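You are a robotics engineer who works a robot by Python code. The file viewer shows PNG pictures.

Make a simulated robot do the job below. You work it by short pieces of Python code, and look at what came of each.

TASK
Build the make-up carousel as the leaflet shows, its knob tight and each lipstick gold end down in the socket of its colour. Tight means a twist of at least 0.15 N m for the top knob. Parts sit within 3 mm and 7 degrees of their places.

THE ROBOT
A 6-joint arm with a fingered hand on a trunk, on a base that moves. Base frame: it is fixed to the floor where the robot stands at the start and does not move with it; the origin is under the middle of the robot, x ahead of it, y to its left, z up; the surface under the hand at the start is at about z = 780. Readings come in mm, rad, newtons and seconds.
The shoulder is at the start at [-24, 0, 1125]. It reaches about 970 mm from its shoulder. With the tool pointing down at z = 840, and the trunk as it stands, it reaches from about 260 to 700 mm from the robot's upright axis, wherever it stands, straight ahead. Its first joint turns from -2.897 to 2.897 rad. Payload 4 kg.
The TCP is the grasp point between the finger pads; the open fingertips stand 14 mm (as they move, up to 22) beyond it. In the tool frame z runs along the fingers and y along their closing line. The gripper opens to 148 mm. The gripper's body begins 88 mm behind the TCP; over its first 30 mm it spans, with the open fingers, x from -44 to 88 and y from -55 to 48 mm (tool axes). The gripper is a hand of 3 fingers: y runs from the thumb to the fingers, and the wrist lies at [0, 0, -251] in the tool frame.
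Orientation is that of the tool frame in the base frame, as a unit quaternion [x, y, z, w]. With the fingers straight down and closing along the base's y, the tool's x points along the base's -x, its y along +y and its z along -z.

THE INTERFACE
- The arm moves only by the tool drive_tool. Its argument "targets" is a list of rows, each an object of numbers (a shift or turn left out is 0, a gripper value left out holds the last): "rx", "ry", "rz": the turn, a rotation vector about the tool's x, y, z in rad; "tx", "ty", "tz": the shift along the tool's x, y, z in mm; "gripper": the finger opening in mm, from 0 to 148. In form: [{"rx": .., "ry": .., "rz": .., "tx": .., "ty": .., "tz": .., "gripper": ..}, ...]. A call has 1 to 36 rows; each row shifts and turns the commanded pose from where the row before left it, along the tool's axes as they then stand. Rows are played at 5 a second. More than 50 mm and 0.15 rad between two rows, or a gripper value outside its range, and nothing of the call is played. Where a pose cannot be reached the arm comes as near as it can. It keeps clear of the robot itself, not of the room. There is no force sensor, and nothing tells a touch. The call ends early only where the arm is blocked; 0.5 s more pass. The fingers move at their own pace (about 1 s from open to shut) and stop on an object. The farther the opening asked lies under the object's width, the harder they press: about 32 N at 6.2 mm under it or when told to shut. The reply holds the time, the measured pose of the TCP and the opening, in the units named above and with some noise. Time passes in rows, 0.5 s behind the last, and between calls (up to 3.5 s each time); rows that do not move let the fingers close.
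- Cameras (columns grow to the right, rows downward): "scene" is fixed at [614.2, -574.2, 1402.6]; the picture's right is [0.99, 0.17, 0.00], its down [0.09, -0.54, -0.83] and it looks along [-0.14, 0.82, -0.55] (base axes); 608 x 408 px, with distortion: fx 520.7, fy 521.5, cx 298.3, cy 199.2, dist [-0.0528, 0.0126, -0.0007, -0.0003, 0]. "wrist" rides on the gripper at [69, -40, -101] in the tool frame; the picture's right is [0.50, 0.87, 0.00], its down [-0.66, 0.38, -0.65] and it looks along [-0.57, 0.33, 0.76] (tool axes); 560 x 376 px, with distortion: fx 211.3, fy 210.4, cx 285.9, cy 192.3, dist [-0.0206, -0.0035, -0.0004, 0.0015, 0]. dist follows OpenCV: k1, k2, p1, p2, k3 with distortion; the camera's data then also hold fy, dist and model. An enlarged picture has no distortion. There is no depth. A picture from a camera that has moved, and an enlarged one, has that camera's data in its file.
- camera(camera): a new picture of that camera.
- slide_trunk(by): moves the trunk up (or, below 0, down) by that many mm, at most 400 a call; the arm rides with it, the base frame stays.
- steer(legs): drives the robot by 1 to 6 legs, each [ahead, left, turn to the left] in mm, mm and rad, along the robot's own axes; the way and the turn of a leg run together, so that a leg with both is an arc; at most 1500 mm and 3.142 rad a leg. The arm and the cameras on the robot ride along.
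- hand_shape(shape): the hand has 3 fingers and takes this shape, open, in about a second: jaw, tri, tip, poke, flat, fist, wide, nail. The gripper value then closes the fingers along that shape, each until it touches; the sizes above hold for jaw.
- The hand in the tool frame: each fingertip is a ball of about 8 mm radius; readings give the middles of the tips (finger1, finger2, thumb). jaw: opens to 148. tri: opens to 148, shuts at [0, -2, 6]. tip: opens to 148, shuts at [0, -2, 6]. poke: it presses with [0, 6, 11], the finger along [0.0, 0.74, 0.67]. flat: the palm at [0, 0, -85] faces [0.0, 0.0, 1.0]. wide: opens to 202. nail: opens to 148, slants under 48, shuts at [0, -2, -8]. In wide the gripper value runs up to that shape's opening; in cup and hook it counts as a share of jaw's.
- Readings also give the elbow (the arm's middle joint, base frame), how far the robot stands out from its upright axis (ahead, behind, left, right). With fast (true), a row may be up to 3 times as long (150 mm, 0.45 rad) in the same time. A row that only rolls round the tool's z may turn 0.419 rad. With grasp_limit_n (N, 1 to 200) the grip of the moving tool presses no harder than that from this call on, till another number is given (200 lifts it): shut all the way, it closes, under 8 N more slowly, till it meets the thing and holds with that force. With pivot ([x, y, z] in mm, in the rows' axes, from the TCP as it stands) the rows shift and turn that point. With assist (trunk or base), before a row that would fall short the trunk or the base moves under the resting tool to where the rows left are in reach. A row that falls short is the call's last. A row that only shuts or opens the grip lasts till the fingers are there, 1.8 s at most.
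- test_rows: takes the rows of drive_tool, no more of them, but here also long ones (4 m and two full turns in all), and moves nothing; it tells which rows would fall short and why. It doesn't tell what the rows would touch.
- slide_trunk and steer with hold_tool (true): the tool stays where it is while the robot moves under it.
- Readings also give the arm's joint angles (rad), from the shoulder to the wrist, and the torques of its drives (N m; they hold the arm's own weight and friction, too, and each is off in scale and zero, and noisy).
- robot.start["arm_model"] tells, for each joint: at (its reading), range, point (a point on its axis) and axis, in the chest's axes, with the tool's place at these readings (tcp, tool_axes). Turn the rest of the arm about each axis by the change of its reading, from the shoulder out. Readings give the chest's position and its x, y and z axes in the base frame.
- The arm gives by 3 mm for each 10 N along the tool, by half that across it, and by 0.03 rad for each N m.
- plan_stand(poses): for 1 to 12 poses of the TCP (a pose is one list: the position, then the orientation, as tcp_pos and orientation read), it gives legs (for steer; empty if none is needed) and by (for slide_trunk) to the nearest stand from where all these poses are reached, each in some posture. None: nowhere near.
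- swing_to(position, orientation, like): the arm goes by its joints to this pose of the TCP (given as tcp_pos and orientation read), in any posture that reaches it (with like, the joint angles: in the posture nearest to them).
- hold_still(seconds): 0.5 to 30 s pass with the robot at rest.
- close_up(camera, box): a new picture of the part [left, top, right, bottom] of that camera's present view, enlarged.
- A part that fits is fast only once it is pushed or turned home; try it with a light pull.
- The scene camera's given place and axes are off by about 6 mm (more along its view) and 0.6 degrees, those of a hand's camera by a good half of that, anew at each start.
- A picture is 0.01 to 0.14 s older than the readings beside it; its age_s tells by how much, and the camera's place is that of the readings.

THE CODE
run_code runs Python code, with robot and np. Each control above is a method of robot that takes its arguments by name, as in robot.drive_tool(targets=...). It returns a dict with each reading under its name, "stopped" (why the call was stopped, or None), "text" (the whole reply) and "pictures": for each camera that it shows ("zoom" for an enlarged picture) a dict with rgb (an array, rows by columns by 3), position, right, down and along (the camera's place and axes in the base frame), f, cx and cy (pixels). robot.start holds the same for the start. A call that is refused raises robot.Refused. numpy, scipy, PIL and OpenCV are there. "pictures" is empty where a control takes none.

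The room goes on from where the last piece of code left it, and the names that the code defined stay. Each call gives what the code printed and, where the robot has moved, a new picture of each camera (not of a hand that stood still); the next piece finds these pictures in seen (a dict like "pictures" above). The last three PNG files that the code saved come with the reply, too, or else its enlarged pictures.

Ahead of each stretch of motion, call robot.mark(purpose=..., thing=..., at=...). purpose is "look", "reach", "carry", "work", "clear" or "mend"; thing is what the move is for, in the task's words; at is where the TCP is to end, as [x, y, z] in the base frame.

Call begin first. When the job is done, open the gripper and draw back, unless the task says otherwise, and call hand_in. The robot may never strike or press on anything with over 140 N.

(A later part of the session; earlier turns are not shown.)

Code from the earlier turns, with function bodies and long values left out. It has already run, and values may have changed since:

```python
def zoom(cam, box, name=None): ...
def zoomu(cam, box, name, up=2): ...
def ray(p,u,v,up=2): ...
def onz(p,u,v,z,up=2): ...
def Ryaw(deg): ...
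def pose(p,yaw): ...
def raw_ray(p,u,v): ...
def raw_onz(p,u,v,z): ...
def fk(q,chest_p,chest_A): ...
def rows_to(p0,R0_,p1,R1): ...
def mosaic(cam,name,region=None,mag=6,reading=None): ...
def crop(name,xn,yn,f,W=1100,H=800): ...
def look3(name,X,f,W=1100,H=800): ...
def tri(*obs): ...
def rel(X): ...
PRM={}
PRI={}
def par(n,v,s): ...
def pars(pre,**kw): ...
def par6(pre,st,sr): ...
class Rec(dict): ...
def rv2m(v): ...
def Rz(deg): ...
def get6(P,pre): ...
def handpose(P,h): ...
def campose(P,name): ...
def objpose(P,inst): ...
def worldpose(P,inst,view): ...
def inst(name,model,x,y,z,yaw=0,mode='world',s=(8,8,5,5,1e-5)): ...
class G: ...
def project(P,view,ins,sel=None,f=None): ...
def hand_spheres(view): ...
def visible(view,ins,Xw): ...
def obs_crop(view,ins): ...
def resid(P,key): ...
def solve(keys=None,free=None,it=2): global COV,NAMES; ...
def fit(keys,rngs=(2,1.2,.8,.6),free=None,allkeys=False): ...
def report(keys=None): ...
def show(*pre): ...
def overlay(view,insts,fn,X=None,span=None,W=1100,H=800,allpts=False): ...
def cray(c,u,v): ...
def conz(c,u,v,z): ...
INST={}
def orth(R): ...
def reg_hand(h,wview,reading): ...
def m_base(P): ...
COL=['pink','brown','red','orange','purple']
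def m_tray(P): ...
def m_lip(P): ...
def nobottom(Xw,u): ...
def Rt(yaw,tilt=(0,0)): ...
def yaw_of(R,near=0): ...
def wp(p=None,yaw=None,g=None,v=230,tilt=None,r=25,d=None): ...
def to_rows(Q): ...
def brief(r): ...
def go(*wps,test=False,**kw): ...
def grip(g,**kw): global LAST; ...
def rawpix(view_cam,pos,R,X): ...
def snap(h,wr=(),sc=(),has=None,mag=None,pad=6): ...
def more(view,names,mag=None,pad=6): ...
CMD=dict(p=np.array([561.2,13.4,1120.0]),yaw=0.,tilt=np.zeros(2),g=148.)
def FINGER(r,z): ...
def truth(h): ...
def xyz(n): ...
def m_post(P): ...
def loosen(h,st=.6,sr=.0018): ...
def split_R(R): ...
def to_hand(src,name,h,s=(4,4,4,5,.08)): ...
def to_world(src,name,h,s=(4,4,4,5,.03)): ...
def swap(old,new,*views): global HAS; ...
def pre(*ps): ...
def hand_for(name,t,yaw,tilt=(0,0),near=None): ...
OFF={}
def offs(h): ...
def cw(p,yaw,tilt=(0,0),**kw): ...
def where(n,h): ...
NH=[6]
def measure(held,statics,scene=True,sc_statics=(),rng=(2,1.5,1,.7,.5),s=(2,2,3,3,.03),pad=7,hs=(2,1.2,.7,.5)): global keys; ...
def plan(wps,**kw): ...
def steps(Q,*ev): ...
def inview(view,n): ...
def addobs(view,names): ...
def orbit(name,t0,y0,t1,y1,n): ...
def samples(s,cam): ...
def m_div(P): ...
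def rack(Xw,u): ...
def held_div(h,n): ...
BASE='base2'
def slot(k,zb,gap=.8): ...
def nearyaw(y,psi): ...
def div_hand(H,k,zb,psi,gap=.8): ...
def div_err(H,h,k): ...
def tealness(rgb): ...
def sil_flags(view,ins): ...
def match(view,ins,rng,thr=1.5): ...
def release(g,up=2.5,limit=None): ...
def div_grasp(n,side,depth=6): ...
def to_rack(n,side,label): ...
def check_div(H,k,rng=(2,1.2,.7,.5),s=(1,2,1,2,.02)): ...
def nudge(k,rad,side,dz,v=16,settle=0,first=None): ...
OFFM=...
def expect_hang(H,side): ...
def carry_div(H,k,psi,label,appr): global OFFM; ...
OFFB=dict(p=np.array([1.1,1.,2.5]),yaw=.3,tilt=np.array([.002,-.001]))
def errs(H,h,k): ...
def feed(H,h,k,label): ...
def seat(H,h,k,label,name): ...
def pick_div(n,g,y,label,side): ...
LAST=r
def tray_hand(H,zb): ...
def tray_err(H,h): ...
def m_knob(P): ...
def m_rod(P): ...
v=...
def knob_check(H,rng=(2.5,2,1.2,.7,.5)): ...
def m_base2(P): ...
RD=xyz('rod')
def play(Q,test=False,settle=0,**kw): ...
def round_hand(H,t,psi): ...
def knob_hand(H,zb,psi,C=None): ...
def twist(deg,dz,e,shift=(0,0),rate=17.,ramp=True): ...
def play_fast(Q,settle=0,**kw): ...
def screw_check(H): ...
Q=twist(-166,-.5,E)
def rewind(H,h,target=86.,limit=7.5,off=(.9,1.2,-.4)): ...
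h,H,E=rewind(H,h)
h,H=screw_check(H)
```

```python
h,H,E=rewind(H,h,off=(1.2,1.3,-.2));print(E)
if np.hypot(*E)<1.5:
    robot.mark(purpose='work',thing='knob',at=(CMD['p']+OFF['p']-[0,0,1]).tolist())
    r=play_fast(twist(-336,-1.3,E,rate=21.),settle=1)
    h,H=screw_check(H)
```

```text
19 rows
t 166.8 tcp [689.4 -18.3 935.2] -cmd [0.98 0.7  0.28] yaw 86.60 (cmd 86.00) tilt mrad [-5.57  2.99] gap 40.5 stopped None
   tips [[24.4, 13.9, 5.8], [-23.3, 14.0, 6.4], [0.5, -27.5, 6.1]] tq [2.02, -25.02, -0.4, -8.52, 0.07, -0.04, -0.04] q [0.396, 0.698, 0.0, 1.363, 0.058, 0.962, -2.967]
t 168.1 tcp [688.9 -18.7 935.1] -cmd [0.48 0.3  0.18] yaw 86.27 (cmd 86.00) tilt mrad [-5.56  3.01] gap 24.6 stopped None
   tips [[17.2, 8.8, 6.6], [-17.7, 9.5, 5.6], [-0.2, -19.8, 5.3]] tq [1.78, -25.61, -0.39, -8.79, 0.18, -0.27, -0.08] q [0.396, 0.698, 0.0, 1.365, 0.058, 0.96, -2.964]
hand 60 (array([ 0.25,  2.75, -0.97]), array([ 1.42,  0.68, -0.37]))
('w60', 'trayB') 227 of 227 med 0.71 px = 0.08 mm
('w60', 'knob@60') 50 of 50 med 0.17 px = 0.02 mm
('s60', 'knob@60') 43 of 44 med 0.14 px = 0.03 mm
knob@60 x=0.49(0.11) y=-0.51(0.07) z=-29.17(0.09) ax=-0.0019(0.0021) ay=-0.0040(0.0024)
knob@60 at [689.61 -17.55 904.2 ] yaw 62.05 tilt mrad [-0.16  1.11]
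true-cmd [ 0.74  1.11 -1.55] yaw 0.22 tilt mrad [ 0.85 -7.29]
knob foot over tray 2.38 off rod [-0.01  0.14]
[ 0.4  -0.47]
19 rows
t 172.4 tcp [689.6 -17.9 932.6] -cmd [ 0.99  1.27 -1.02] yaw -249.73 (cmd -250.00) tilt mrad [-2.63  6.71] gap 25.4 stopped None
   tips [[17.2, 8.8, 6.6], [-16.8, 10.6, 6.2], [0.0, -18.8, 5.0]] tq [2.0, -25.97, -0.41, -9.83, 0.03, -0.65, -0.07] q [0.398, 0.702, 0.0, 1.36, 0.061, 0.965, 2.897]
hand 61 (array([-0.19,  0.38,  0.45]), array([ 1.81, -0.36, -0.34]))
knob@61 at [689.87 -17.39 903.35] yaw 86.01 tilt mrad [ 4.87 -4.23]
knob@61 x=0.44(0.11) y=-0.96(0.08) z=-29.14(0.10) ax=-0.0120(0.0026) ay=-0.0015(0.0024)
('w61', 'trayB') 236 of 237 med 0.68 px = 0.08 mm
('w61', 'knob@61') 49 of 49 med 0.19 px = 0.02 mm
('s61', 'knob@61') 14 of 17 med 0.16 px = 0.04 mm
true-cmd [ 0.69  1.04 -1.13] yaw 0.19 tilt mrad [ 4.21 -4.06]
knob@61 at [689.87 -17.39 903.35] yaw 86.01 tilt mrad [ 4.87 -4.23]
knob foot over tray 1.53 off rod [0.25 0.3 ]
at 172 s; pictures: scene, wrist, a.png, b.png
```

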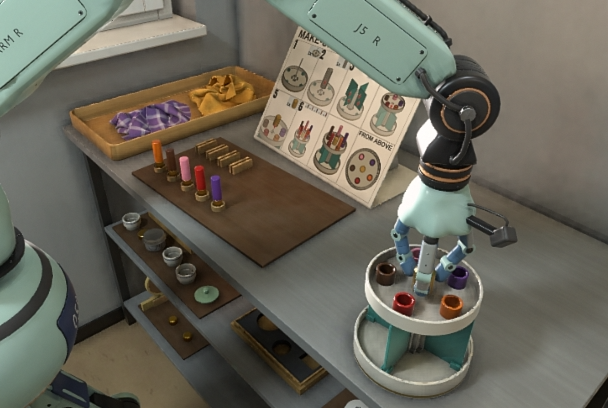

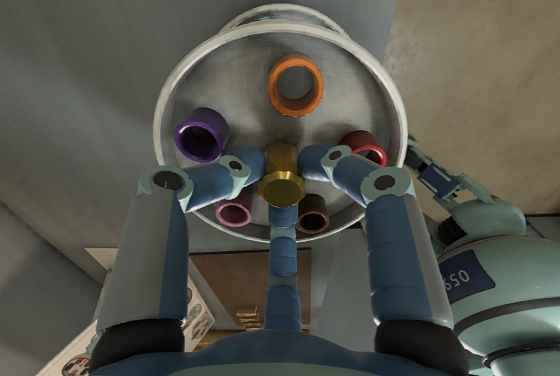

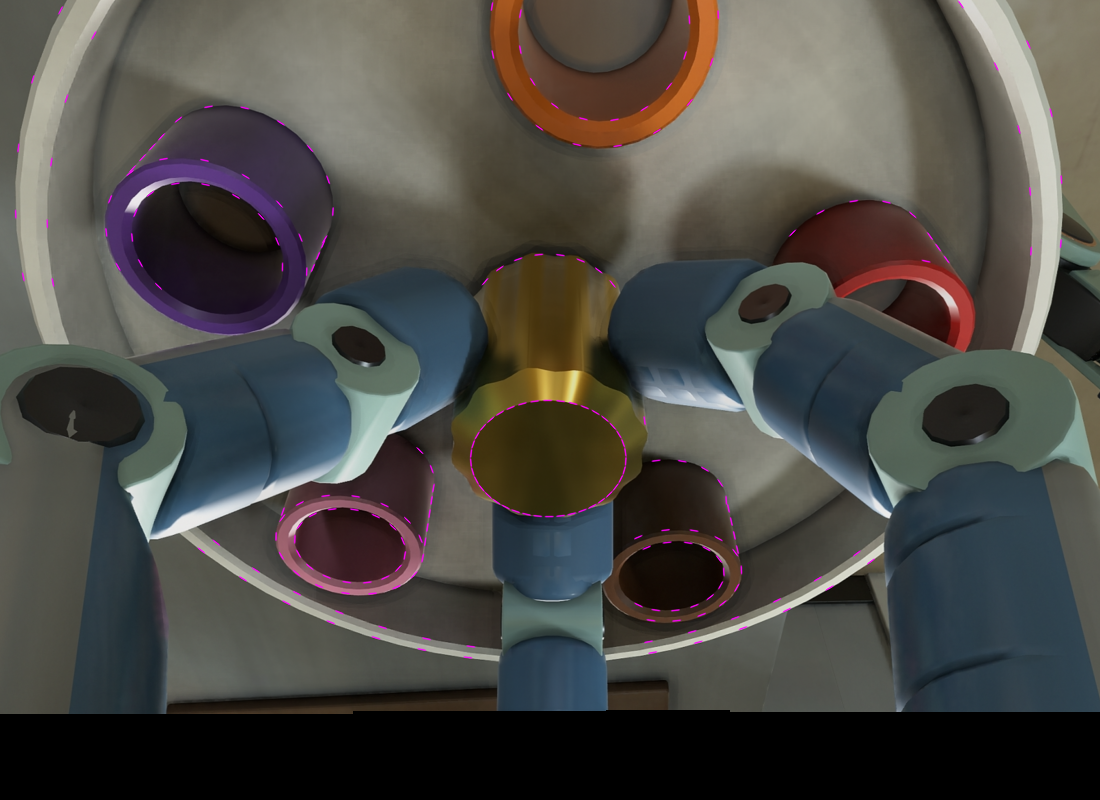

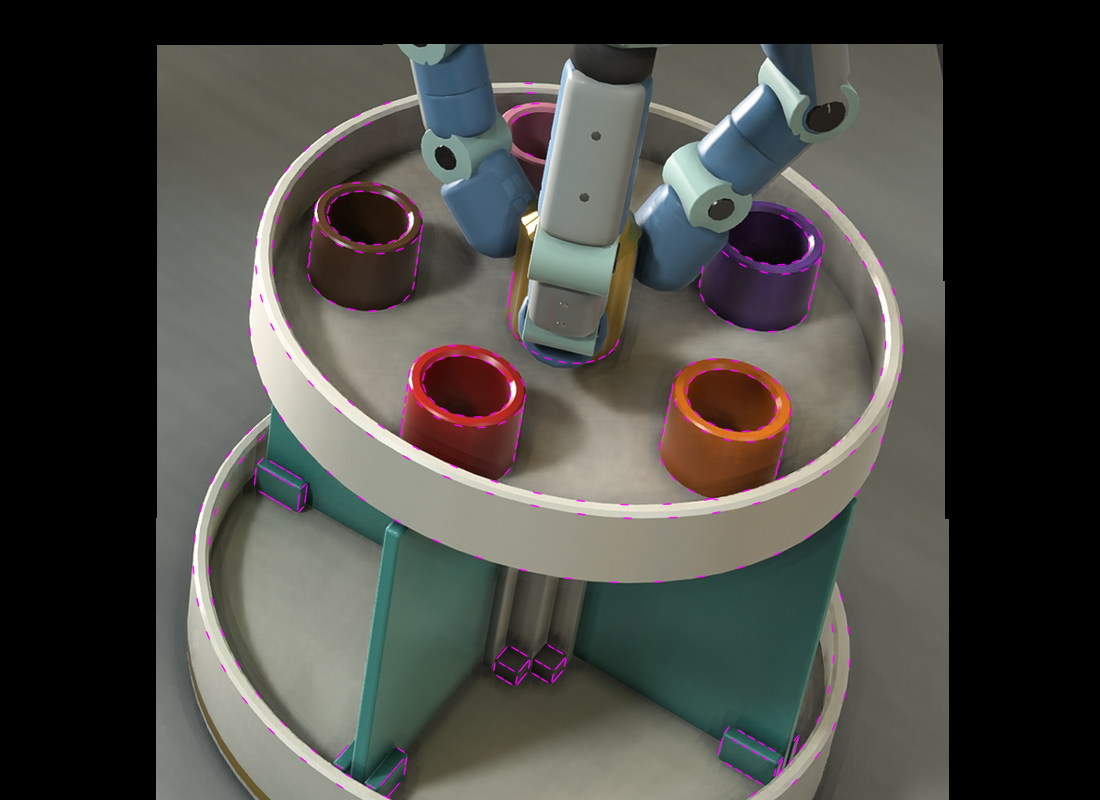

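```python
import inspect
h,H,E=rewind(H,h,off=(1.2,1.3,-.2))
print(E,CMD)
brief(LAST[0] if isinstance(LAST,list) else LAST)
```

```text
19 rows
t 177.3 tcp [688.4 -17.  933.6] -cmd [-0.02  2.   -0.45] yaw 86.35 (cmd 86.00) tilt mrad [-2.56  8.57] gap 40.0 stopped None
   tips [[23.9, 12.6, 6.0], [-23.9, 13.8, 5.8], [0.5, -26.9, 6.2]] tq [1.89, -25.67, -0.14, -8.17, 0.12, -0.08, -0.06] q [0.396, 0.7, 0.0, 1.363, 0.059, 0.965, -2.967]
t 178.6 tcp [688.8 -17.3 933.6] -cmd [ 0.38  1.7  -0.45] yaw 86.27 (cmd 86.00) tilt mrad [-4.01  7.2 ] gap 23.8 stopped None
   tips [[17.2, 10.0, 5.6], [-18.1, 10.9, 3.9], [-0.2, -19.6, 5.8]] tq [1.76, -25.72, -0.4, -8.26, 0.15, -0.05, -0.05] q [0.396, 0.7, 0.0, 1.361, 0.059, 0.965, -2.964]
hand 62 (array([ 0.5 , -0.29,  0.08]), array([ 2.7 ,  0.4 , -2.44]))
('w62', 'trayB') 233 of 234 med 0.71 px = 0.08 mm
('w62', 'knob@62') 49 of 49 med 0.06 px = 0.01 mm
('s62', 'knob@62') 52 of 55 med 0.21 px = 0.05 mm
knob@62 x=0.23(0.10) y=-0.96(0.08) z=-29.66(0.08) ax=-0.0098(0.0023) ay=-0.0020(0.0022)
knob@62 at [689.76 -17.61 903.33] yaw 86.02 tilt mrad [-0.33 -2.61]
true-cmd [ 0.59  1.26 -1.05] yaw 0.18 tilt mrad [ 3.21 -3.26]
knob foot over tray 1.52 off rod [0.14 0.08]
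[ 0.19 -0.74] {'p': array([688.42, -19.  , 934.05]), 'yaw': 86.0, 'tilt': array([-0.  ,  0.01]), 'g': 0.0}
t 178.6 tcp [688.8 -17.3 933.6] -cmd [ 0.38  1.7  -0.45] yaw 86.27 (cmd 86.00) tilt mrad [-4.01  7.2 ] gap 23.8 stopped None
   tips [[17.2, 10.0, 5.6], [-18.1, 10.9, 3.9], [-0.2, -19.6, 5.8]] tq [1.76, -25.72, -0.4, -8.26, 0.15, -0.05, -0.05] q [0.396, 0.7, 0.0, 1.361, 0.059, 0.965, -2.964]
at 179 s; pictures: scene, wrist, 1454_zoom.png, 1455_zoom.png, 1456_zoom.png
```

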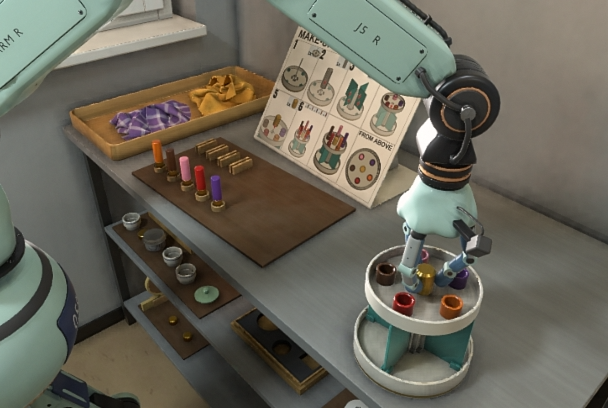

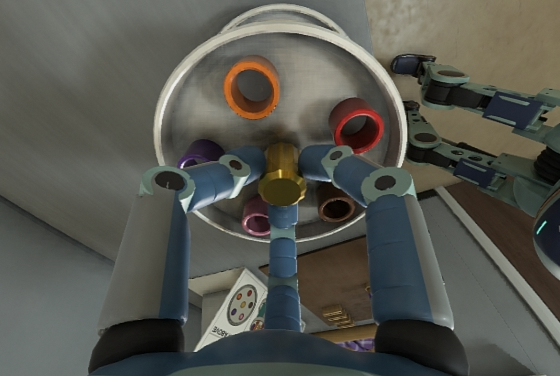

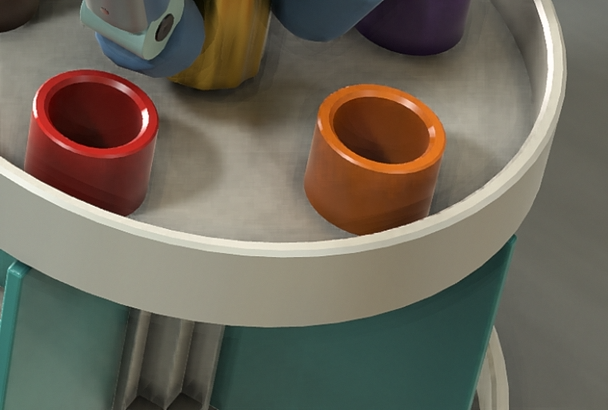

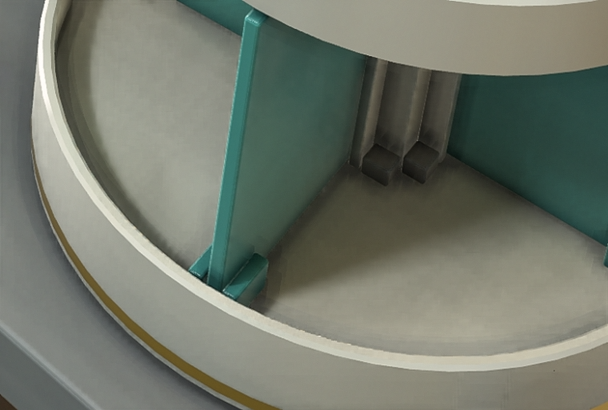

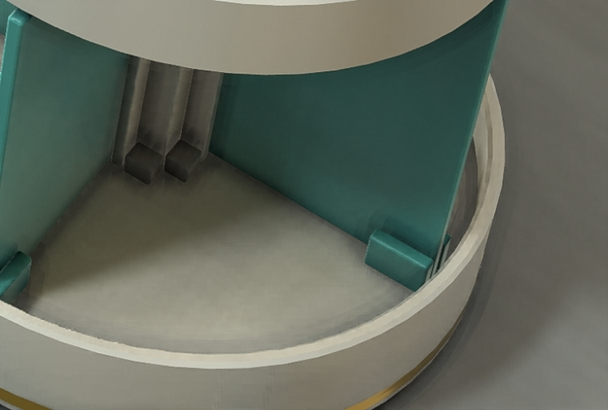

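```python
robot.mark(purpose='work',thing='knob',at=[689.6,-17.7,931.8])
r=play_fast(twist(-336,-1.3,E,rate=21.),settle=1)
h,H=screw_check(H)
```

```text
19 rows
t 182.9 tcp [689.1 -18.3 932.4] -cmd [ 0.56  0.99 -0.35] yaw -249.64 (cmd -250.00) tilt mrad [-0.36  9.99] gap 24.6 stopped None
   tips [[16.0, 8.9, 7.3], [-18.1, 10.9, 3.9], [0.4, -18.9, 4.0]] tq [1.76, -23.79, -0.25, -7.95, 0.18, -0.27, -0.1] q [0.398, 0.703, 0.0, 1.36, 0.063, 0.965, 2.894]
hand 63 (array([-0.63,  0.05, -0.22]), array([ 0.63, -2.46,  0.27]))
knob@63 at [689.84 -17.64 902.46] yaw 110.12 tilt mrad [-0.83 -2.77]
knob@63 x=0.81(0.33) y=-0.74(0.25) z=-29.27(0.24) ax=-0.0090(0.0055) ay=0.0043(0.0052)
('w63', 'trayB') 236 of 237 med 0.67 px = 0.08 mm
('w63', 'knob@63') 41 of 41 med 0.07 px = 0.01 mm
('s63', 'knob@63') 3 of 3 med 0.79 px = 0.18 mm
true-cmd [ 1.09  0.63 -1.02] yaw 0.28 tilt mrad [ 5.   -3.35]
knob@63 at [689.84 -17.64 902.46] yaw 110.12 tilt mrad [-0.83 -2.77]
knob foot over tray 0.64 off rod [0.22 0.06]
at 183 s; pictures: scene, wrist, a.png, b.png
```

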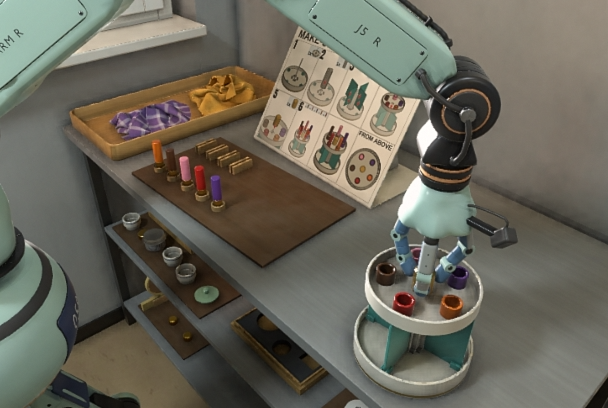

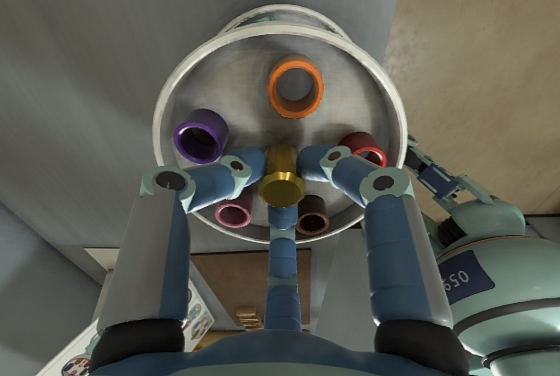

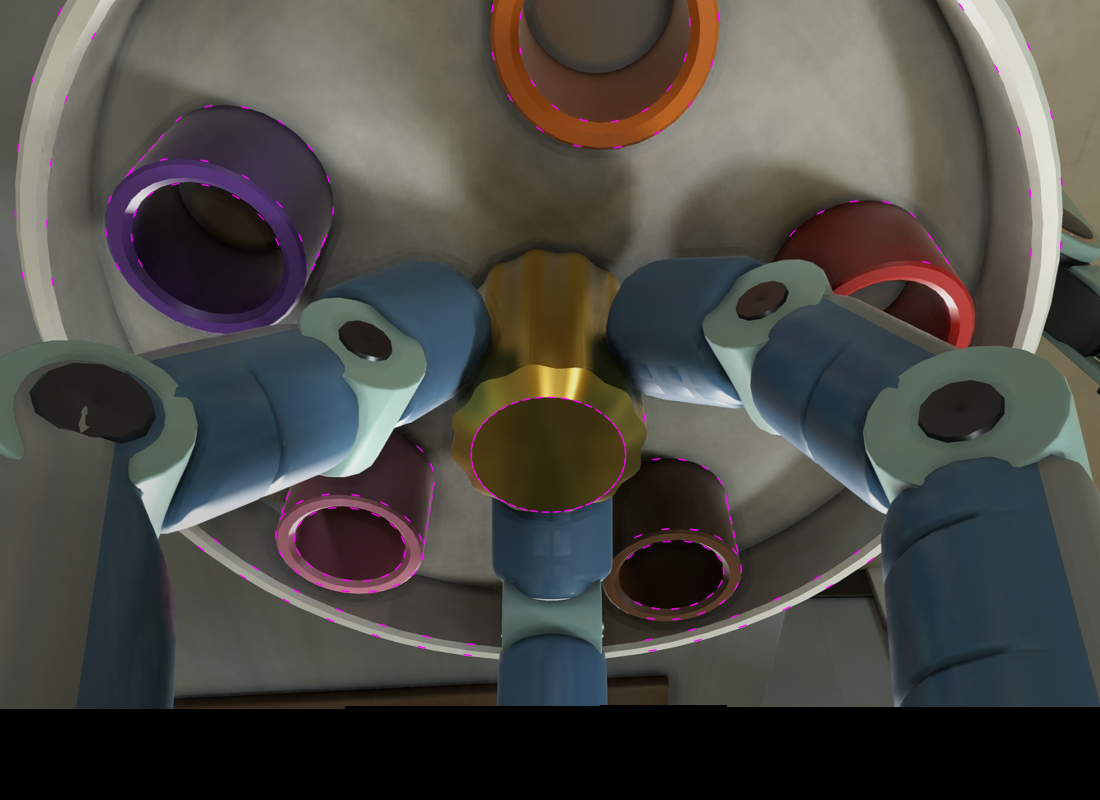

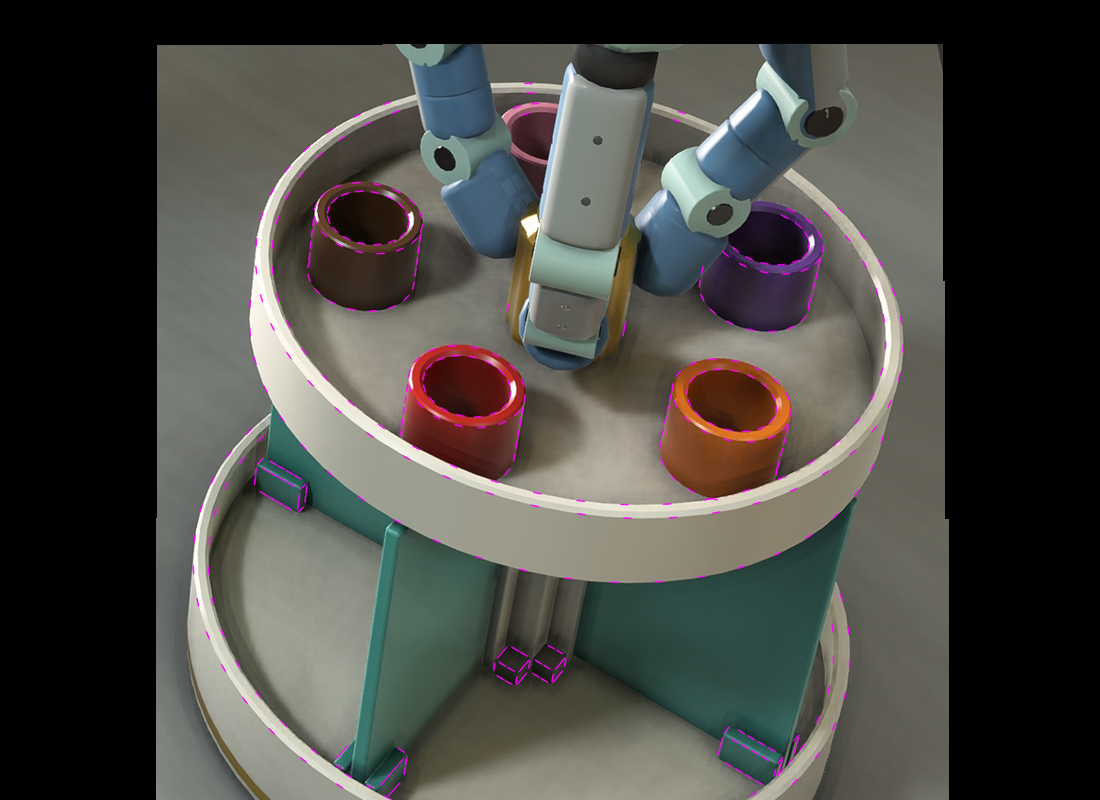

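```python
r=robot.camera(camera='wrist');print(r.keys());print(r['text'][:1200])
def tq7(n=8):
    v=[]
    for i in range(n):
        r=robot.camera(camera='wrist');k=[k for k in r if 'torq' in k][0];v.append(r[k])
    v=np.array(v);return v
v=tq7(12);print(v[:,-1],v[:,-1].mean(),v.mean(0))
```

```text
dict_keys(['stopped', 'text', 'taken', 'pictures'])
taken
Traceback (most recent call last):
  File "code88", line 7, in <module>
    v=tq7(12);print(v[:,-1],v[:,-1].mean(),v.mean(0))
  File "code88", line 5, in tq7
    r=robot.camera(camera='wrist');k=[k for k in r if 'torq' in k][0];v.append(r[k])
                                     ~~~~~~~~~~~~~~~~~~~~~~~~~~~~~^^^
IndexError: list index out of range
at 183 s; pictures: none, as the robot has not moved
```

```python
h,H,E=rewind(H,h,limit=14,off=(.9,1.2,-.9))
r0=LAST[0] if isinstance(LAST,list) else LAST
print([k for k in r0])
TK=[k for k in r0 if 'torq' in k][0]
robot.mark(purpose='work',thing='knob',at=[689.6,-17.7,931.])
r=play_fast(twist(-100,-1.2,E,rate=18.),settle=0)
print(r[TK])
```

```text
19 rows
t 187.8 tcp [689.  -18.1 933.7] -cmd [ 0.28  0.8  -0.16] yaw 86.51 (cmd 86.00) tilt mrad [-5.48  5.83] gap 40.2 stopped None
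   tips [[24.5, 13.7, 5.7], [-23.8, 13.9, 6.4], [0.6, -26.7, 5.9]] tq [2.04, -24.67, -0.21, -8.22, -0.01, 0.07, -0.11] q [0.396, 0.702, 0.0, 1.363, 0.059, 0.962, -2.969]
t 189.5 tcp [688.9 -18.5 933.2] -cmd [ 0.18  0.4  -0.66] yaw 86.35 (cmd 86.00) tilt mrad [-2.65  5.75] gap 25.5 stopped None
   tips [[15.9, 9.3, 6.0], [-17.2, 10.9, 5.4], [0.1, -20.1, 4.9]] tq [1.51, -26.69, -0.15, -9.64, 0.27, -0.26, -0.09] q [0.396, 0.702, 0.0, 1.361, 0.059, 0.963, -2.965]
hand 64 (array([ 0.32,  1.24, -2.49]), array([-1.64,  0.39, -2.07]))
('w64', 'trayB') 228 of 229 med 0.75 px = 0.09 mm
('w64', 'knob@64') 40 of 40 med 0.14 px = 0.02 mm
('s64', 'knob@64') 43 of 45 med 0.18 px = 0.04 mm
knob@64 x=0.76(0.17) y=-0.71(0.10) z=-28.94(0.09) ax=-0.0073(0.0030) ay=-0.0036(0.0036)
knob@64 at [689.68 -17.59 902.41] yaw 110.12 tilt mrad [-0.27 -0.78]
true-cmd [ 0.4  0.7 -2.5] yaw 0.30 tilt mrad [ 1.54 -3.79]
knob foot over tray 0.60 off rod [0.06 0.11]
['stopped', 'text', 'time_s', 'tcp_pos', 'orientation', 'finger_gap', 'shape', 'fingertips', 'joint angles', 'joint torques', 'elbow', "joints allow a turn about the tool's z of", 'trunk travel left (down, up)', 'robot x, y, heading', 'stands out', 'chest position', 'chest axes', 'pictures']
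8 rows
t 191.4 tcp [688.6 -16.8 932.2] -cmd [-0.19  0.76 -0.46] yaw -14.01 (cmd -14.00) tilt mrad [-1.01  8.18] gap 24.8 stopped None
   tips [[15.9, 7.9, 6.4], [-16.1, 9.7, 4.0], [0.1, -20.1, 4.9]] tq [0.76, -26.28, -0.39, -10.59, 0.76, -0.6, -0.04] q [0.394, 0.705, 0.0, 1.358, 0.063, 0.967, -1.216]
[0.76, -26.28, -0.39, -10.59, 0.76, -0.6, -0.04]
at 191 s; pictures: scene, wrist, 1515_zoom.png, 1516_zoom.png, 1517_zoom.png
```

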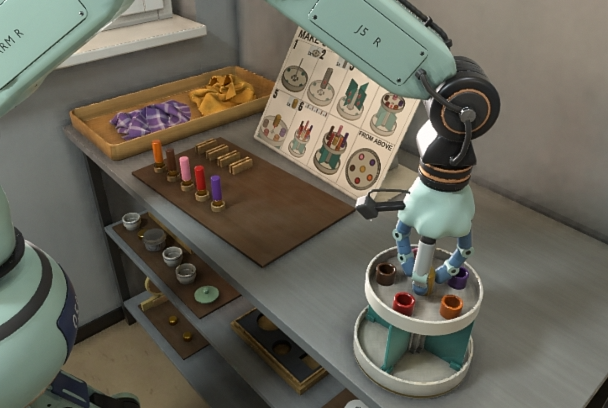

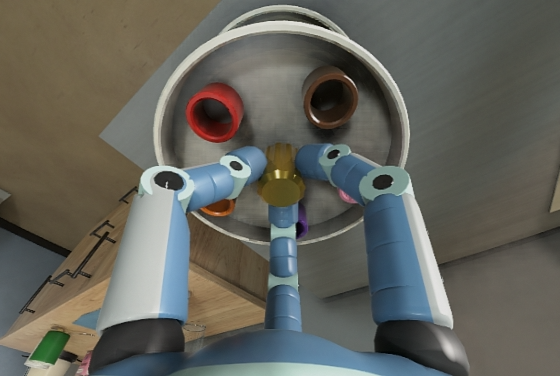

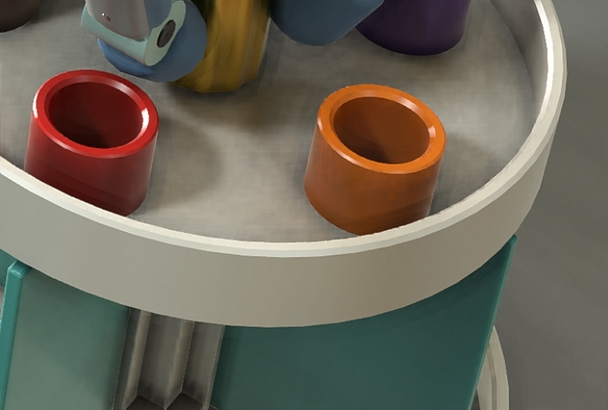

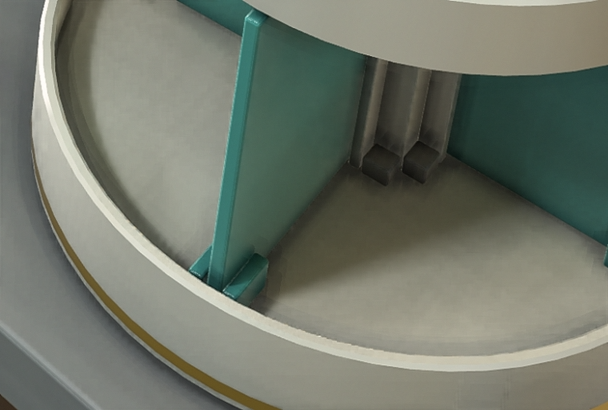

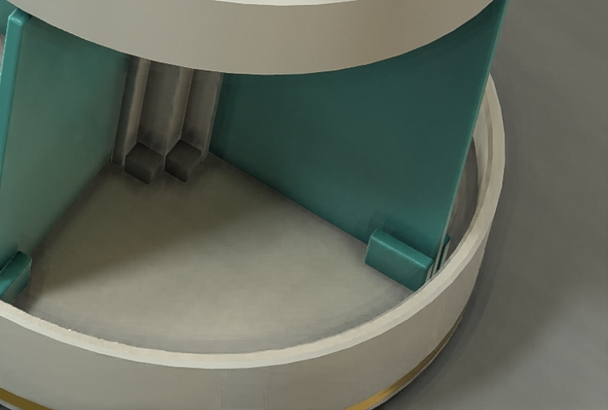

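```python
robot.mark(purpose='work',thing='knob',at=[689.6,-17.7,930.])
log=[]
for i,(d,dz) in enumerate([(-40,-3.0),(-25,-.3),(-25,-.1),(-25,-.1),(-25,-.1),(-25,-.1),(-25,-.1),(-25,-.1)]):
    r=play_fast(twist(d,dz,E,rate=14.,ramp=False),settle=0);log.append((CMD['yaw'],r[TK][-1]))
    if r[TK][-1]>0.04: break
print(log)
h,H=screw_check(H)
```

```text
3 rows
t 192.3 tcp [689.  -16.1 930.2] -cmd [-0.35  1.29  0.54] yaw -53.75 (cmd -54.00) tilt mrad [0.02 4.47] gap 25.7 stopped None
   tips [[16.2, 7.6, 5.2], [-16.5, 8.4, 4.7], [0.4, -19.6, 5.1]] tq [2.1, -24.01, -0.45, -8.49, 0.32, -0.66, -0.09] q [0.394, 0.707, 0.0, 1.36, 0.063, 0.96, -0.522]
2 rows
t 193.1 tcp [690.6 -16.5 930.6] -cmd [0.88 0.99 1.24] yaw -78.55 (cmd -79.00) tilt mrad [0.7  7.18] gap 25.8 stopped None
   tips [[16.2, 7.6, 5.2], [-16.5, 8.4, 4.7], [0.4, -19.6, 5.1]] tq [1.61, -23.62, -0.46, -9.25, 0.34, -0.65, -0.05] q [0.394, 0.709, 0.0, 1.356, 0.061, 0.962, -0.087]
2 rows
t 193.9 tcp [690.8 -16.7 930.4] -cmd [0.8  1.03 1.14] yaw -103.49 (cmd -104.00) tilt mrad [0.66 5.62] gap 25.8 stopped None
   tips [[16.2, 7.6, 5.2], [-17.0, 10.3, 5.1], [0.4, -19.6, 5.1]] tq [0.4, -23.86, -0.32, -8.9, 0.94, -0.74, -0.03] q [0.396, 0.709, 0.0, 1.353, 0.063, 0.963, 0.346]
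2 rows
t 194.6 tcp [690.9 -16.5 930.7] -cmd [0.74 1.57 1.54] yaw -128.15 (cmd -129.00) tilt mrad [1.85 5.35] gap 25.8 stopped None
   tips [[15.8, 6.6, 5.6], [-14.9, 12.7, 4.5], [-0.1, -19.9, 4.8]] tq [1.53, -24.06, -0.38, -7.78, 0.48, -0.42, 0.11] q [0.396, 0.709, 0.0, 1.356, 0.065, 0.96, 0.775]
[(-54.0, -0.09), (-79.0, -0.05), (-104.0, -0.03), (-129.0, 0.11)]
hand 65 (array([-0.89, -0.03,  1.43]), array([-1.46, -0.42, -0.98]))
knob@65 at [689.35 -17.79 902.33] yaw -103.83 tilt mrad [-6.46 -4.66]
knob@65 x=1.52(0.19) y=-0.49(0.16) z=-28.42(0.10) ax=0.0149(0.0044) ay=-0.0014(0.0043)
('w65', 'trayB') 191 of 235 med 2.06 px = 0.24 mm
('w65', 'knob@65') 40 of 41 med 0.34 px = 0.04 mm
('s65', 'knob@65') 25 of 30 med 1.53 px = 0.35 mm
true-cmd [0.68 1.09 1.59] yaw 1.36 tilt mrad [ 8.64 -4.3 ]
knob@65 at [689.35 -17.79 902.33] yaw -103.83 tilt mrad [-6.46 -4.66]
knob foot over tray 0.52 off rod [-0.27 -0.09]
at 195 s; pictures: scene, wrist, a.png, b.png
```

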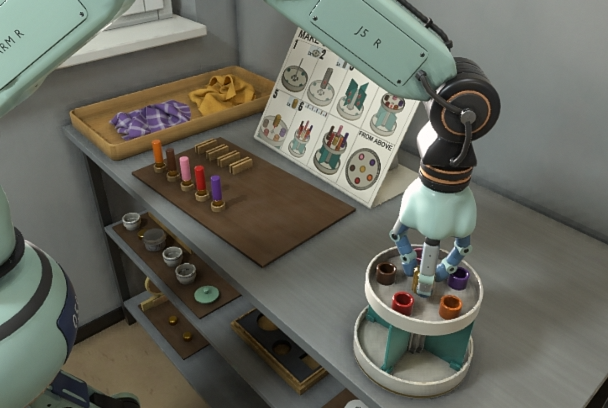

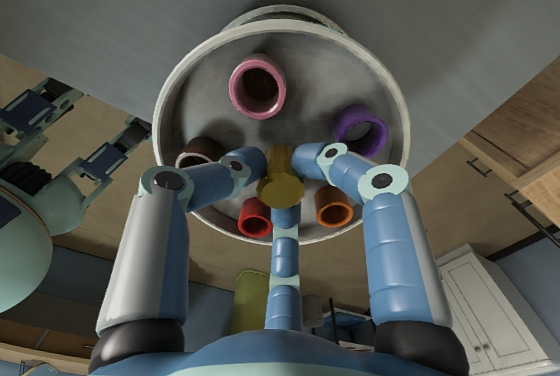

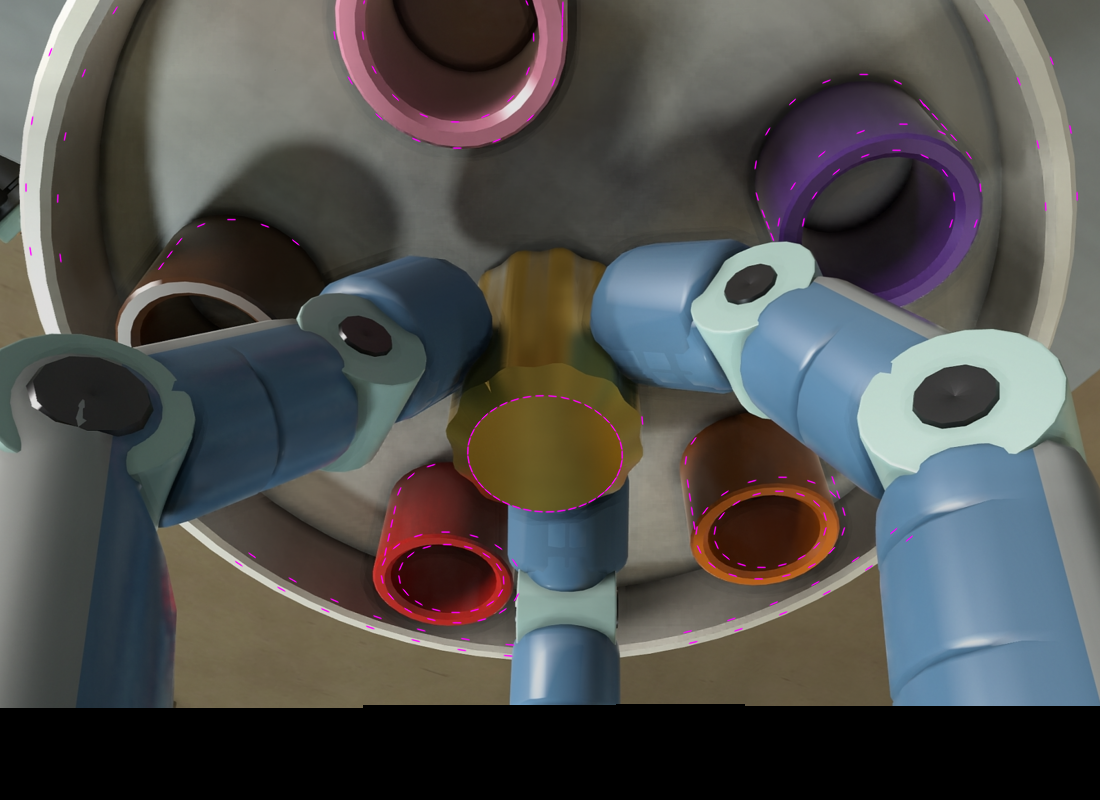

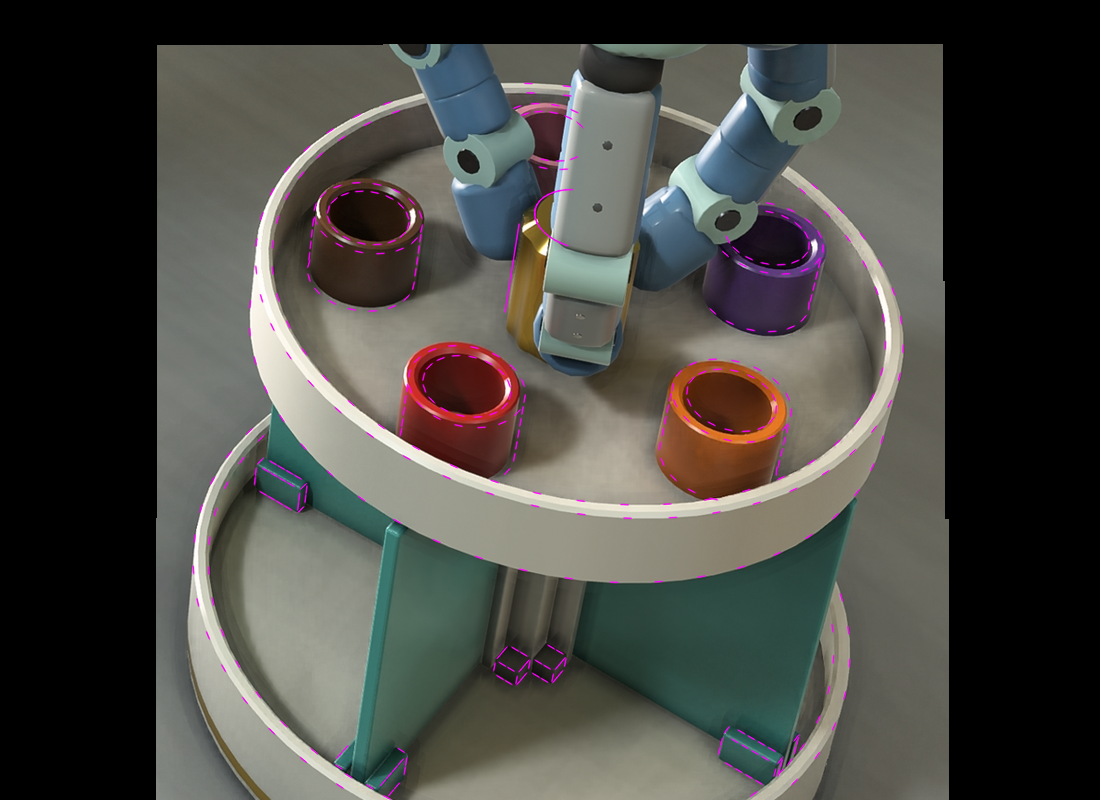

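```python
robot.mark(purpose='work',thing='knob',at=[689.6,-17.7,930.])
r=play_fast(twist(-12,-1.5,E,rate=6.,ramp=False),settle=0);v=[r[TK][-1]]
for i in range(2):
    r=robot.hold_still(seconds=.5);v.append(r[TK][-1])
print(v,np.mean(v));brief(r)
NH[0]+=1;h=str(NH[0]);snap(h,wr=[H,'trayB'],sc=[H,'trayB',BASE]);loosen(h)
overlay('s'+h,[H,'trayB',BASE],'b.png',X=RD+[0,0,-35],span=280);overlay('w'+h,[H,'trayB'],'a.png',X=RD+[0,0,12],span=170)
```

```text
2 rows
t 195.4 tcp [691.1 -16.5 930.5] -cmd [0.92 1.75 2.84] yaw -140.48 (cmd -141.00) tilt mrad [0.53 4.44] gap 25.8 stopped None
   tips [[15.8, 6.6, 5.6], [-16.6, 11.9, 5.5], [-0.1, -19.9, 4.8]] tq [1.62, -22.14, -0.27, -8.15, 0.55, -0.59, 0.22] q [0.396, 0.709, 0.0, 1.358, 0.063, 0.956, 0.99]
[0.22, 0.26, 0.3] 0.26
t 196.4 tcp [690.9 -16.4 929.7] -cmd [0.72 1.85 2.04] yaw -140.38 (cmd -141.00) tilt mrad [1.2  2.56] gap 26.7 stopped None
   tips [[14.8, 7.7, 4.6], [-16.7, 10.9, 4.7], [-0.1, -19.9, 4.8]] tq [2.06, -22.47, -0.34, -6.83, 0.43, -0.18, 0.3] q [0.396, 0.709, 0.0, 1.358, 0.065, 0.955, 0.988]
hand 66 (array([ 0.19, -0.08, -0.87]), array([ 1.09, -2.48,  1.02]))
at 196 s; pictures: scene, wrist, b.png, a.png
```

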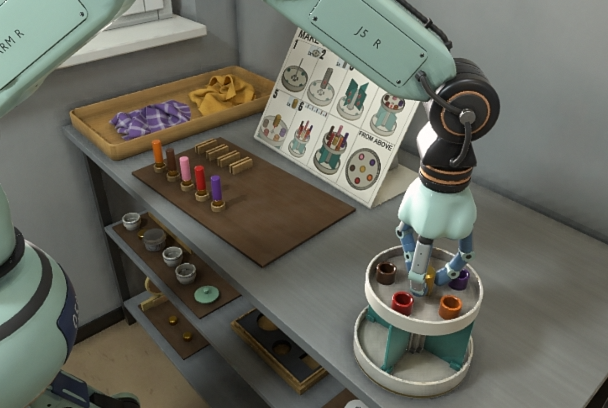

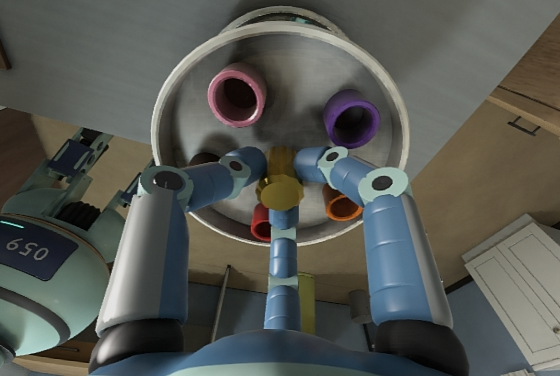

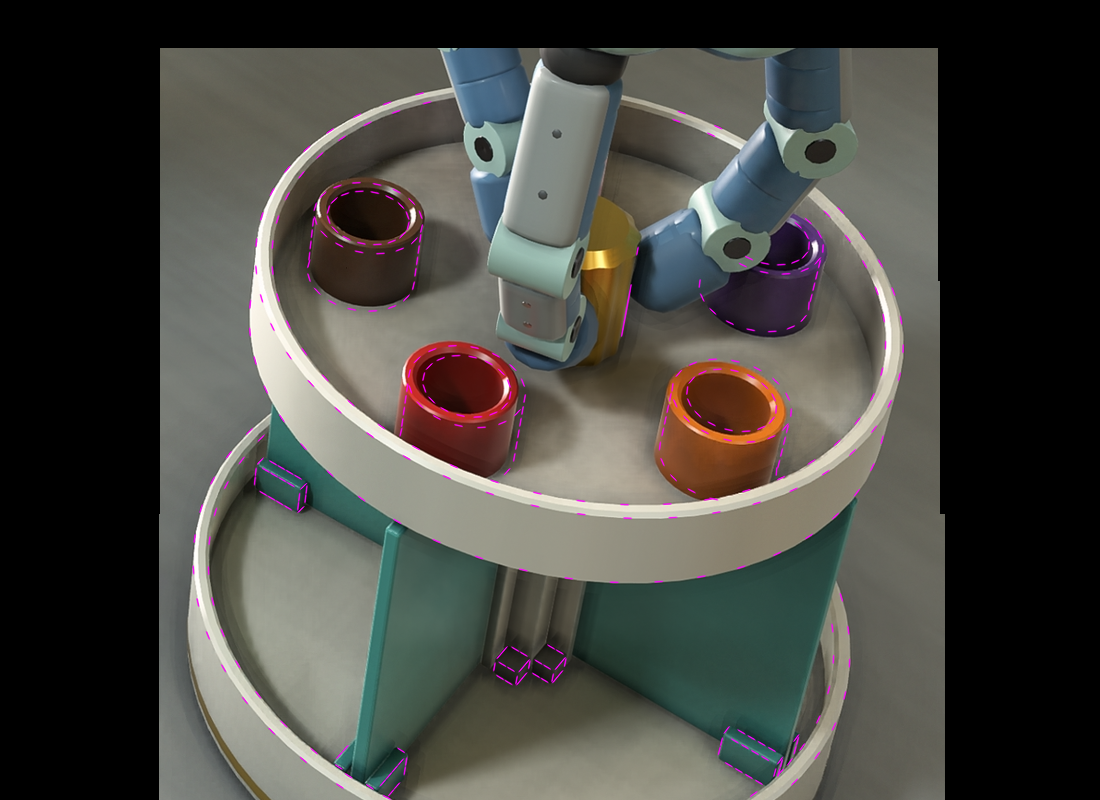

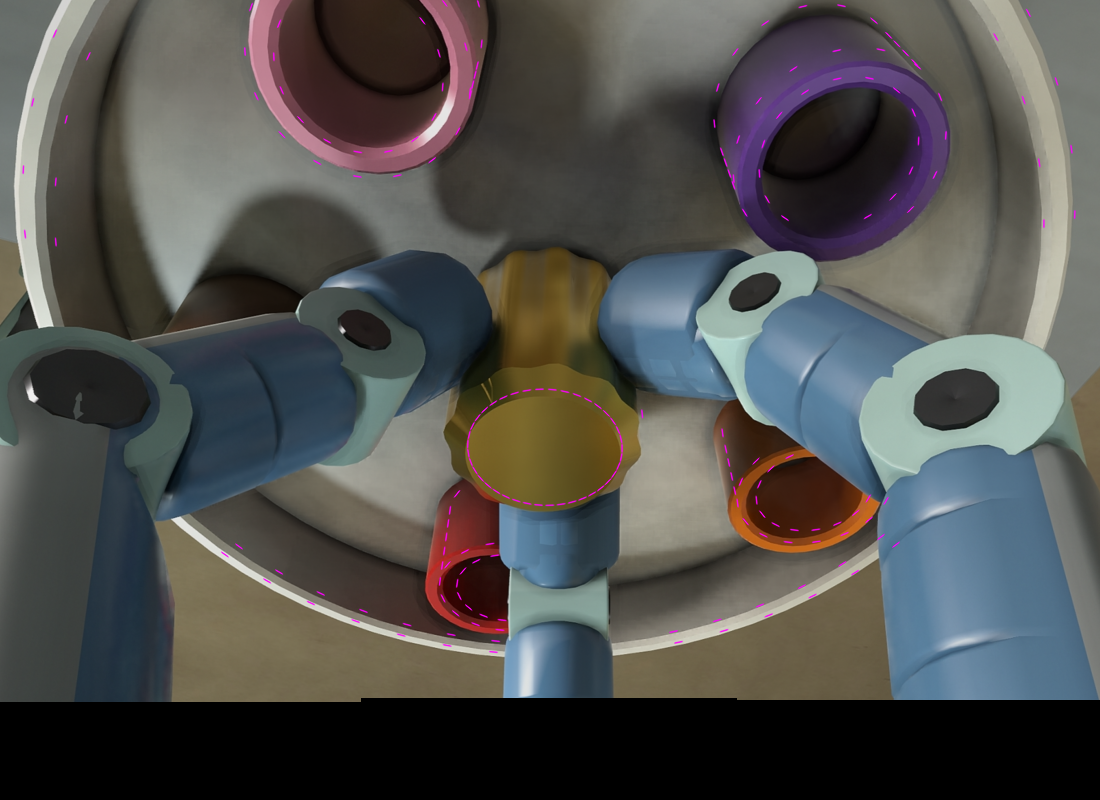

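```python
NH[0]+=1;h=str(NH[0]);snap(h,wr=[],sc=COL);overlay('s'+h,COL,'a.png',X=xyz('pink')+[0,0,35],span=300)
for c in COL: show(c)
print(OFFM,OFFB)
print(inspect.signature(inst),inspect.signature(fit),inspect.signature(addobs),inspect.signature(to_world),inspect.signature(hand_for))
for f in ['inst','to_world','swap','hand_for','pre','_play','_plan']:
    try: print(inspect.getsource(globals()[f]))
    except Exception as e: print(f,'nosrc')
print({k:PRI.get(k) for k in PRM if k.startswith('purple')},INST['purple'])
print({k:v for k,v in PRM.items() if k.startswith('L.') or k.startswith('T.')})
```

```text
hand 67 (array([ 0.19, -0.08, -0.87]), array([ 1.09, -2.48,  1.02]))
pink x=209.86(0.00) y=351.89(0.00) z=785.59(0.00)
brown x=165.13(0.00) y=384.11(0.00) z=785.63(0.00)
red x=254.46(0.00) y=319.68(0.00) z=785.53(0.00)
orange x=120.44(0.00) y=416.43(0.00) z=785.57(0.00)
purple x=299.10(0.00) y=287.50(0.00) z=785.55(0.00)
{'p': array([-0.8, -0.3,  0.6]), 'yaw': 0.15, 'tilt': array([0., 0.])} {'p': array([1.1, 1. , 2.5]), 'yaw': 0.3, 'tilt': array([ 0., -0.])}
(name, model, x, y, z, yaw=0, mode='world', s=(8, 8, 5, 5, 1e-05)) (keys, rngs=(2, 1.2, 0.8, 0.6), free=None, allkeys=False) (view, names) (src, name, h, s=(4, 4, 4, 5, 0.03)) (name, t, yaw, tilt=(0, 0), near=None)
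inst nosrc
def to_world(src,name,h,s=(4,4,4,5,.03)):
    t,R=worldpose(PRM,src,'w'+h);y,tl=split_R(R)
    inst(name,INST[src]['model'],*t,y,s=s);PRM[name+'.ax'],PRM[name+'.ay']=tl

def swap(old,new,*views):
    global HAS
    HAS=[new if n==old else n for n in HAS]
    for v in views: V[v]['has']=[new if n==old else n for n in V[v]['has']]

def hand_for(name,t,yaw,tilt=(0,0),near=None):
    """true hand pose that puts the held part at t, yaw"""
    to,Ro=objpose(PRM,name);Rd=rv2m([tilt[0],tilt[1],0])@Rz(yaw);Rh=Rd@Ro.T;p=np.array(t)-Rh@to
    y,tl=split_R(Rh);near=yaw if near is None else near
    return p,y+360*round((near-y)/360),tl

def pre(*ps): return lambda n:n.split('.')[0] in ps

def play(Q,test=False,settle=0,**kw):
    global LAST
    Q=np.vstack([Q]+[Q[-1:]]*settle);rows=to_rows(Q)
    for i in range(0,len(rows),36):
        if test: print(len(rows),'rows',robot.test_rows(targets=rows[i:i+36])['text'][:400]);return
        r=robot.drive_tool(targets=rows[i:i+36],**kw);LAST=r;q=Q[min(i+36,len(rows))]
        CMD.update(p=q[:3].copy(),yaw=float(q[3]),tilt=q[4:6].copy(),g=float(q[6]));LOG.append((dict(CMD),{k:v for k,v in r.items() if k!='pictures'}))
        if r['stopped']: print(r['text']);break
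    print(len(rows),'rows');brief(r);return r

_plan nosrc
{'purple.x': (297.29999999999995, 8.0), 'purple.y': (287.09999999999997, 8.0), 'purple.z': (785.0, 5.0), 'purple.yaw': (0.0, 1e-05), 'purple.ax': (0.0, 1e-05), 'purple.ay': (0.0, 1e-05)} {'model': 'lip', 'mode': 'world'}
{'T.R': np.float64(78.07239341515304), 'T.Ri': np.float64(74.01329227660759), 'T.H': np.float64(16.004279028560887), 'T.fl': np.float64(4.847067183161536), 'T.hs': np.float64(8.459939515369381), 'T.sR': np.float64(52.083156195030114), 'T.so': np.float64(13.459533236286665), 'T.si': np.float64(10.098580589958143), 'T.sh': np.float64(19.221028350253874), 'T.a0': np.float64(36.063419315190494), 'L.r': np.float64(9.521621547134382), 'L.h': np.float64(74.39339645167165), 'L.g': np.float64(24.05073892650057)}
at 196 s; pictures: a.png
```

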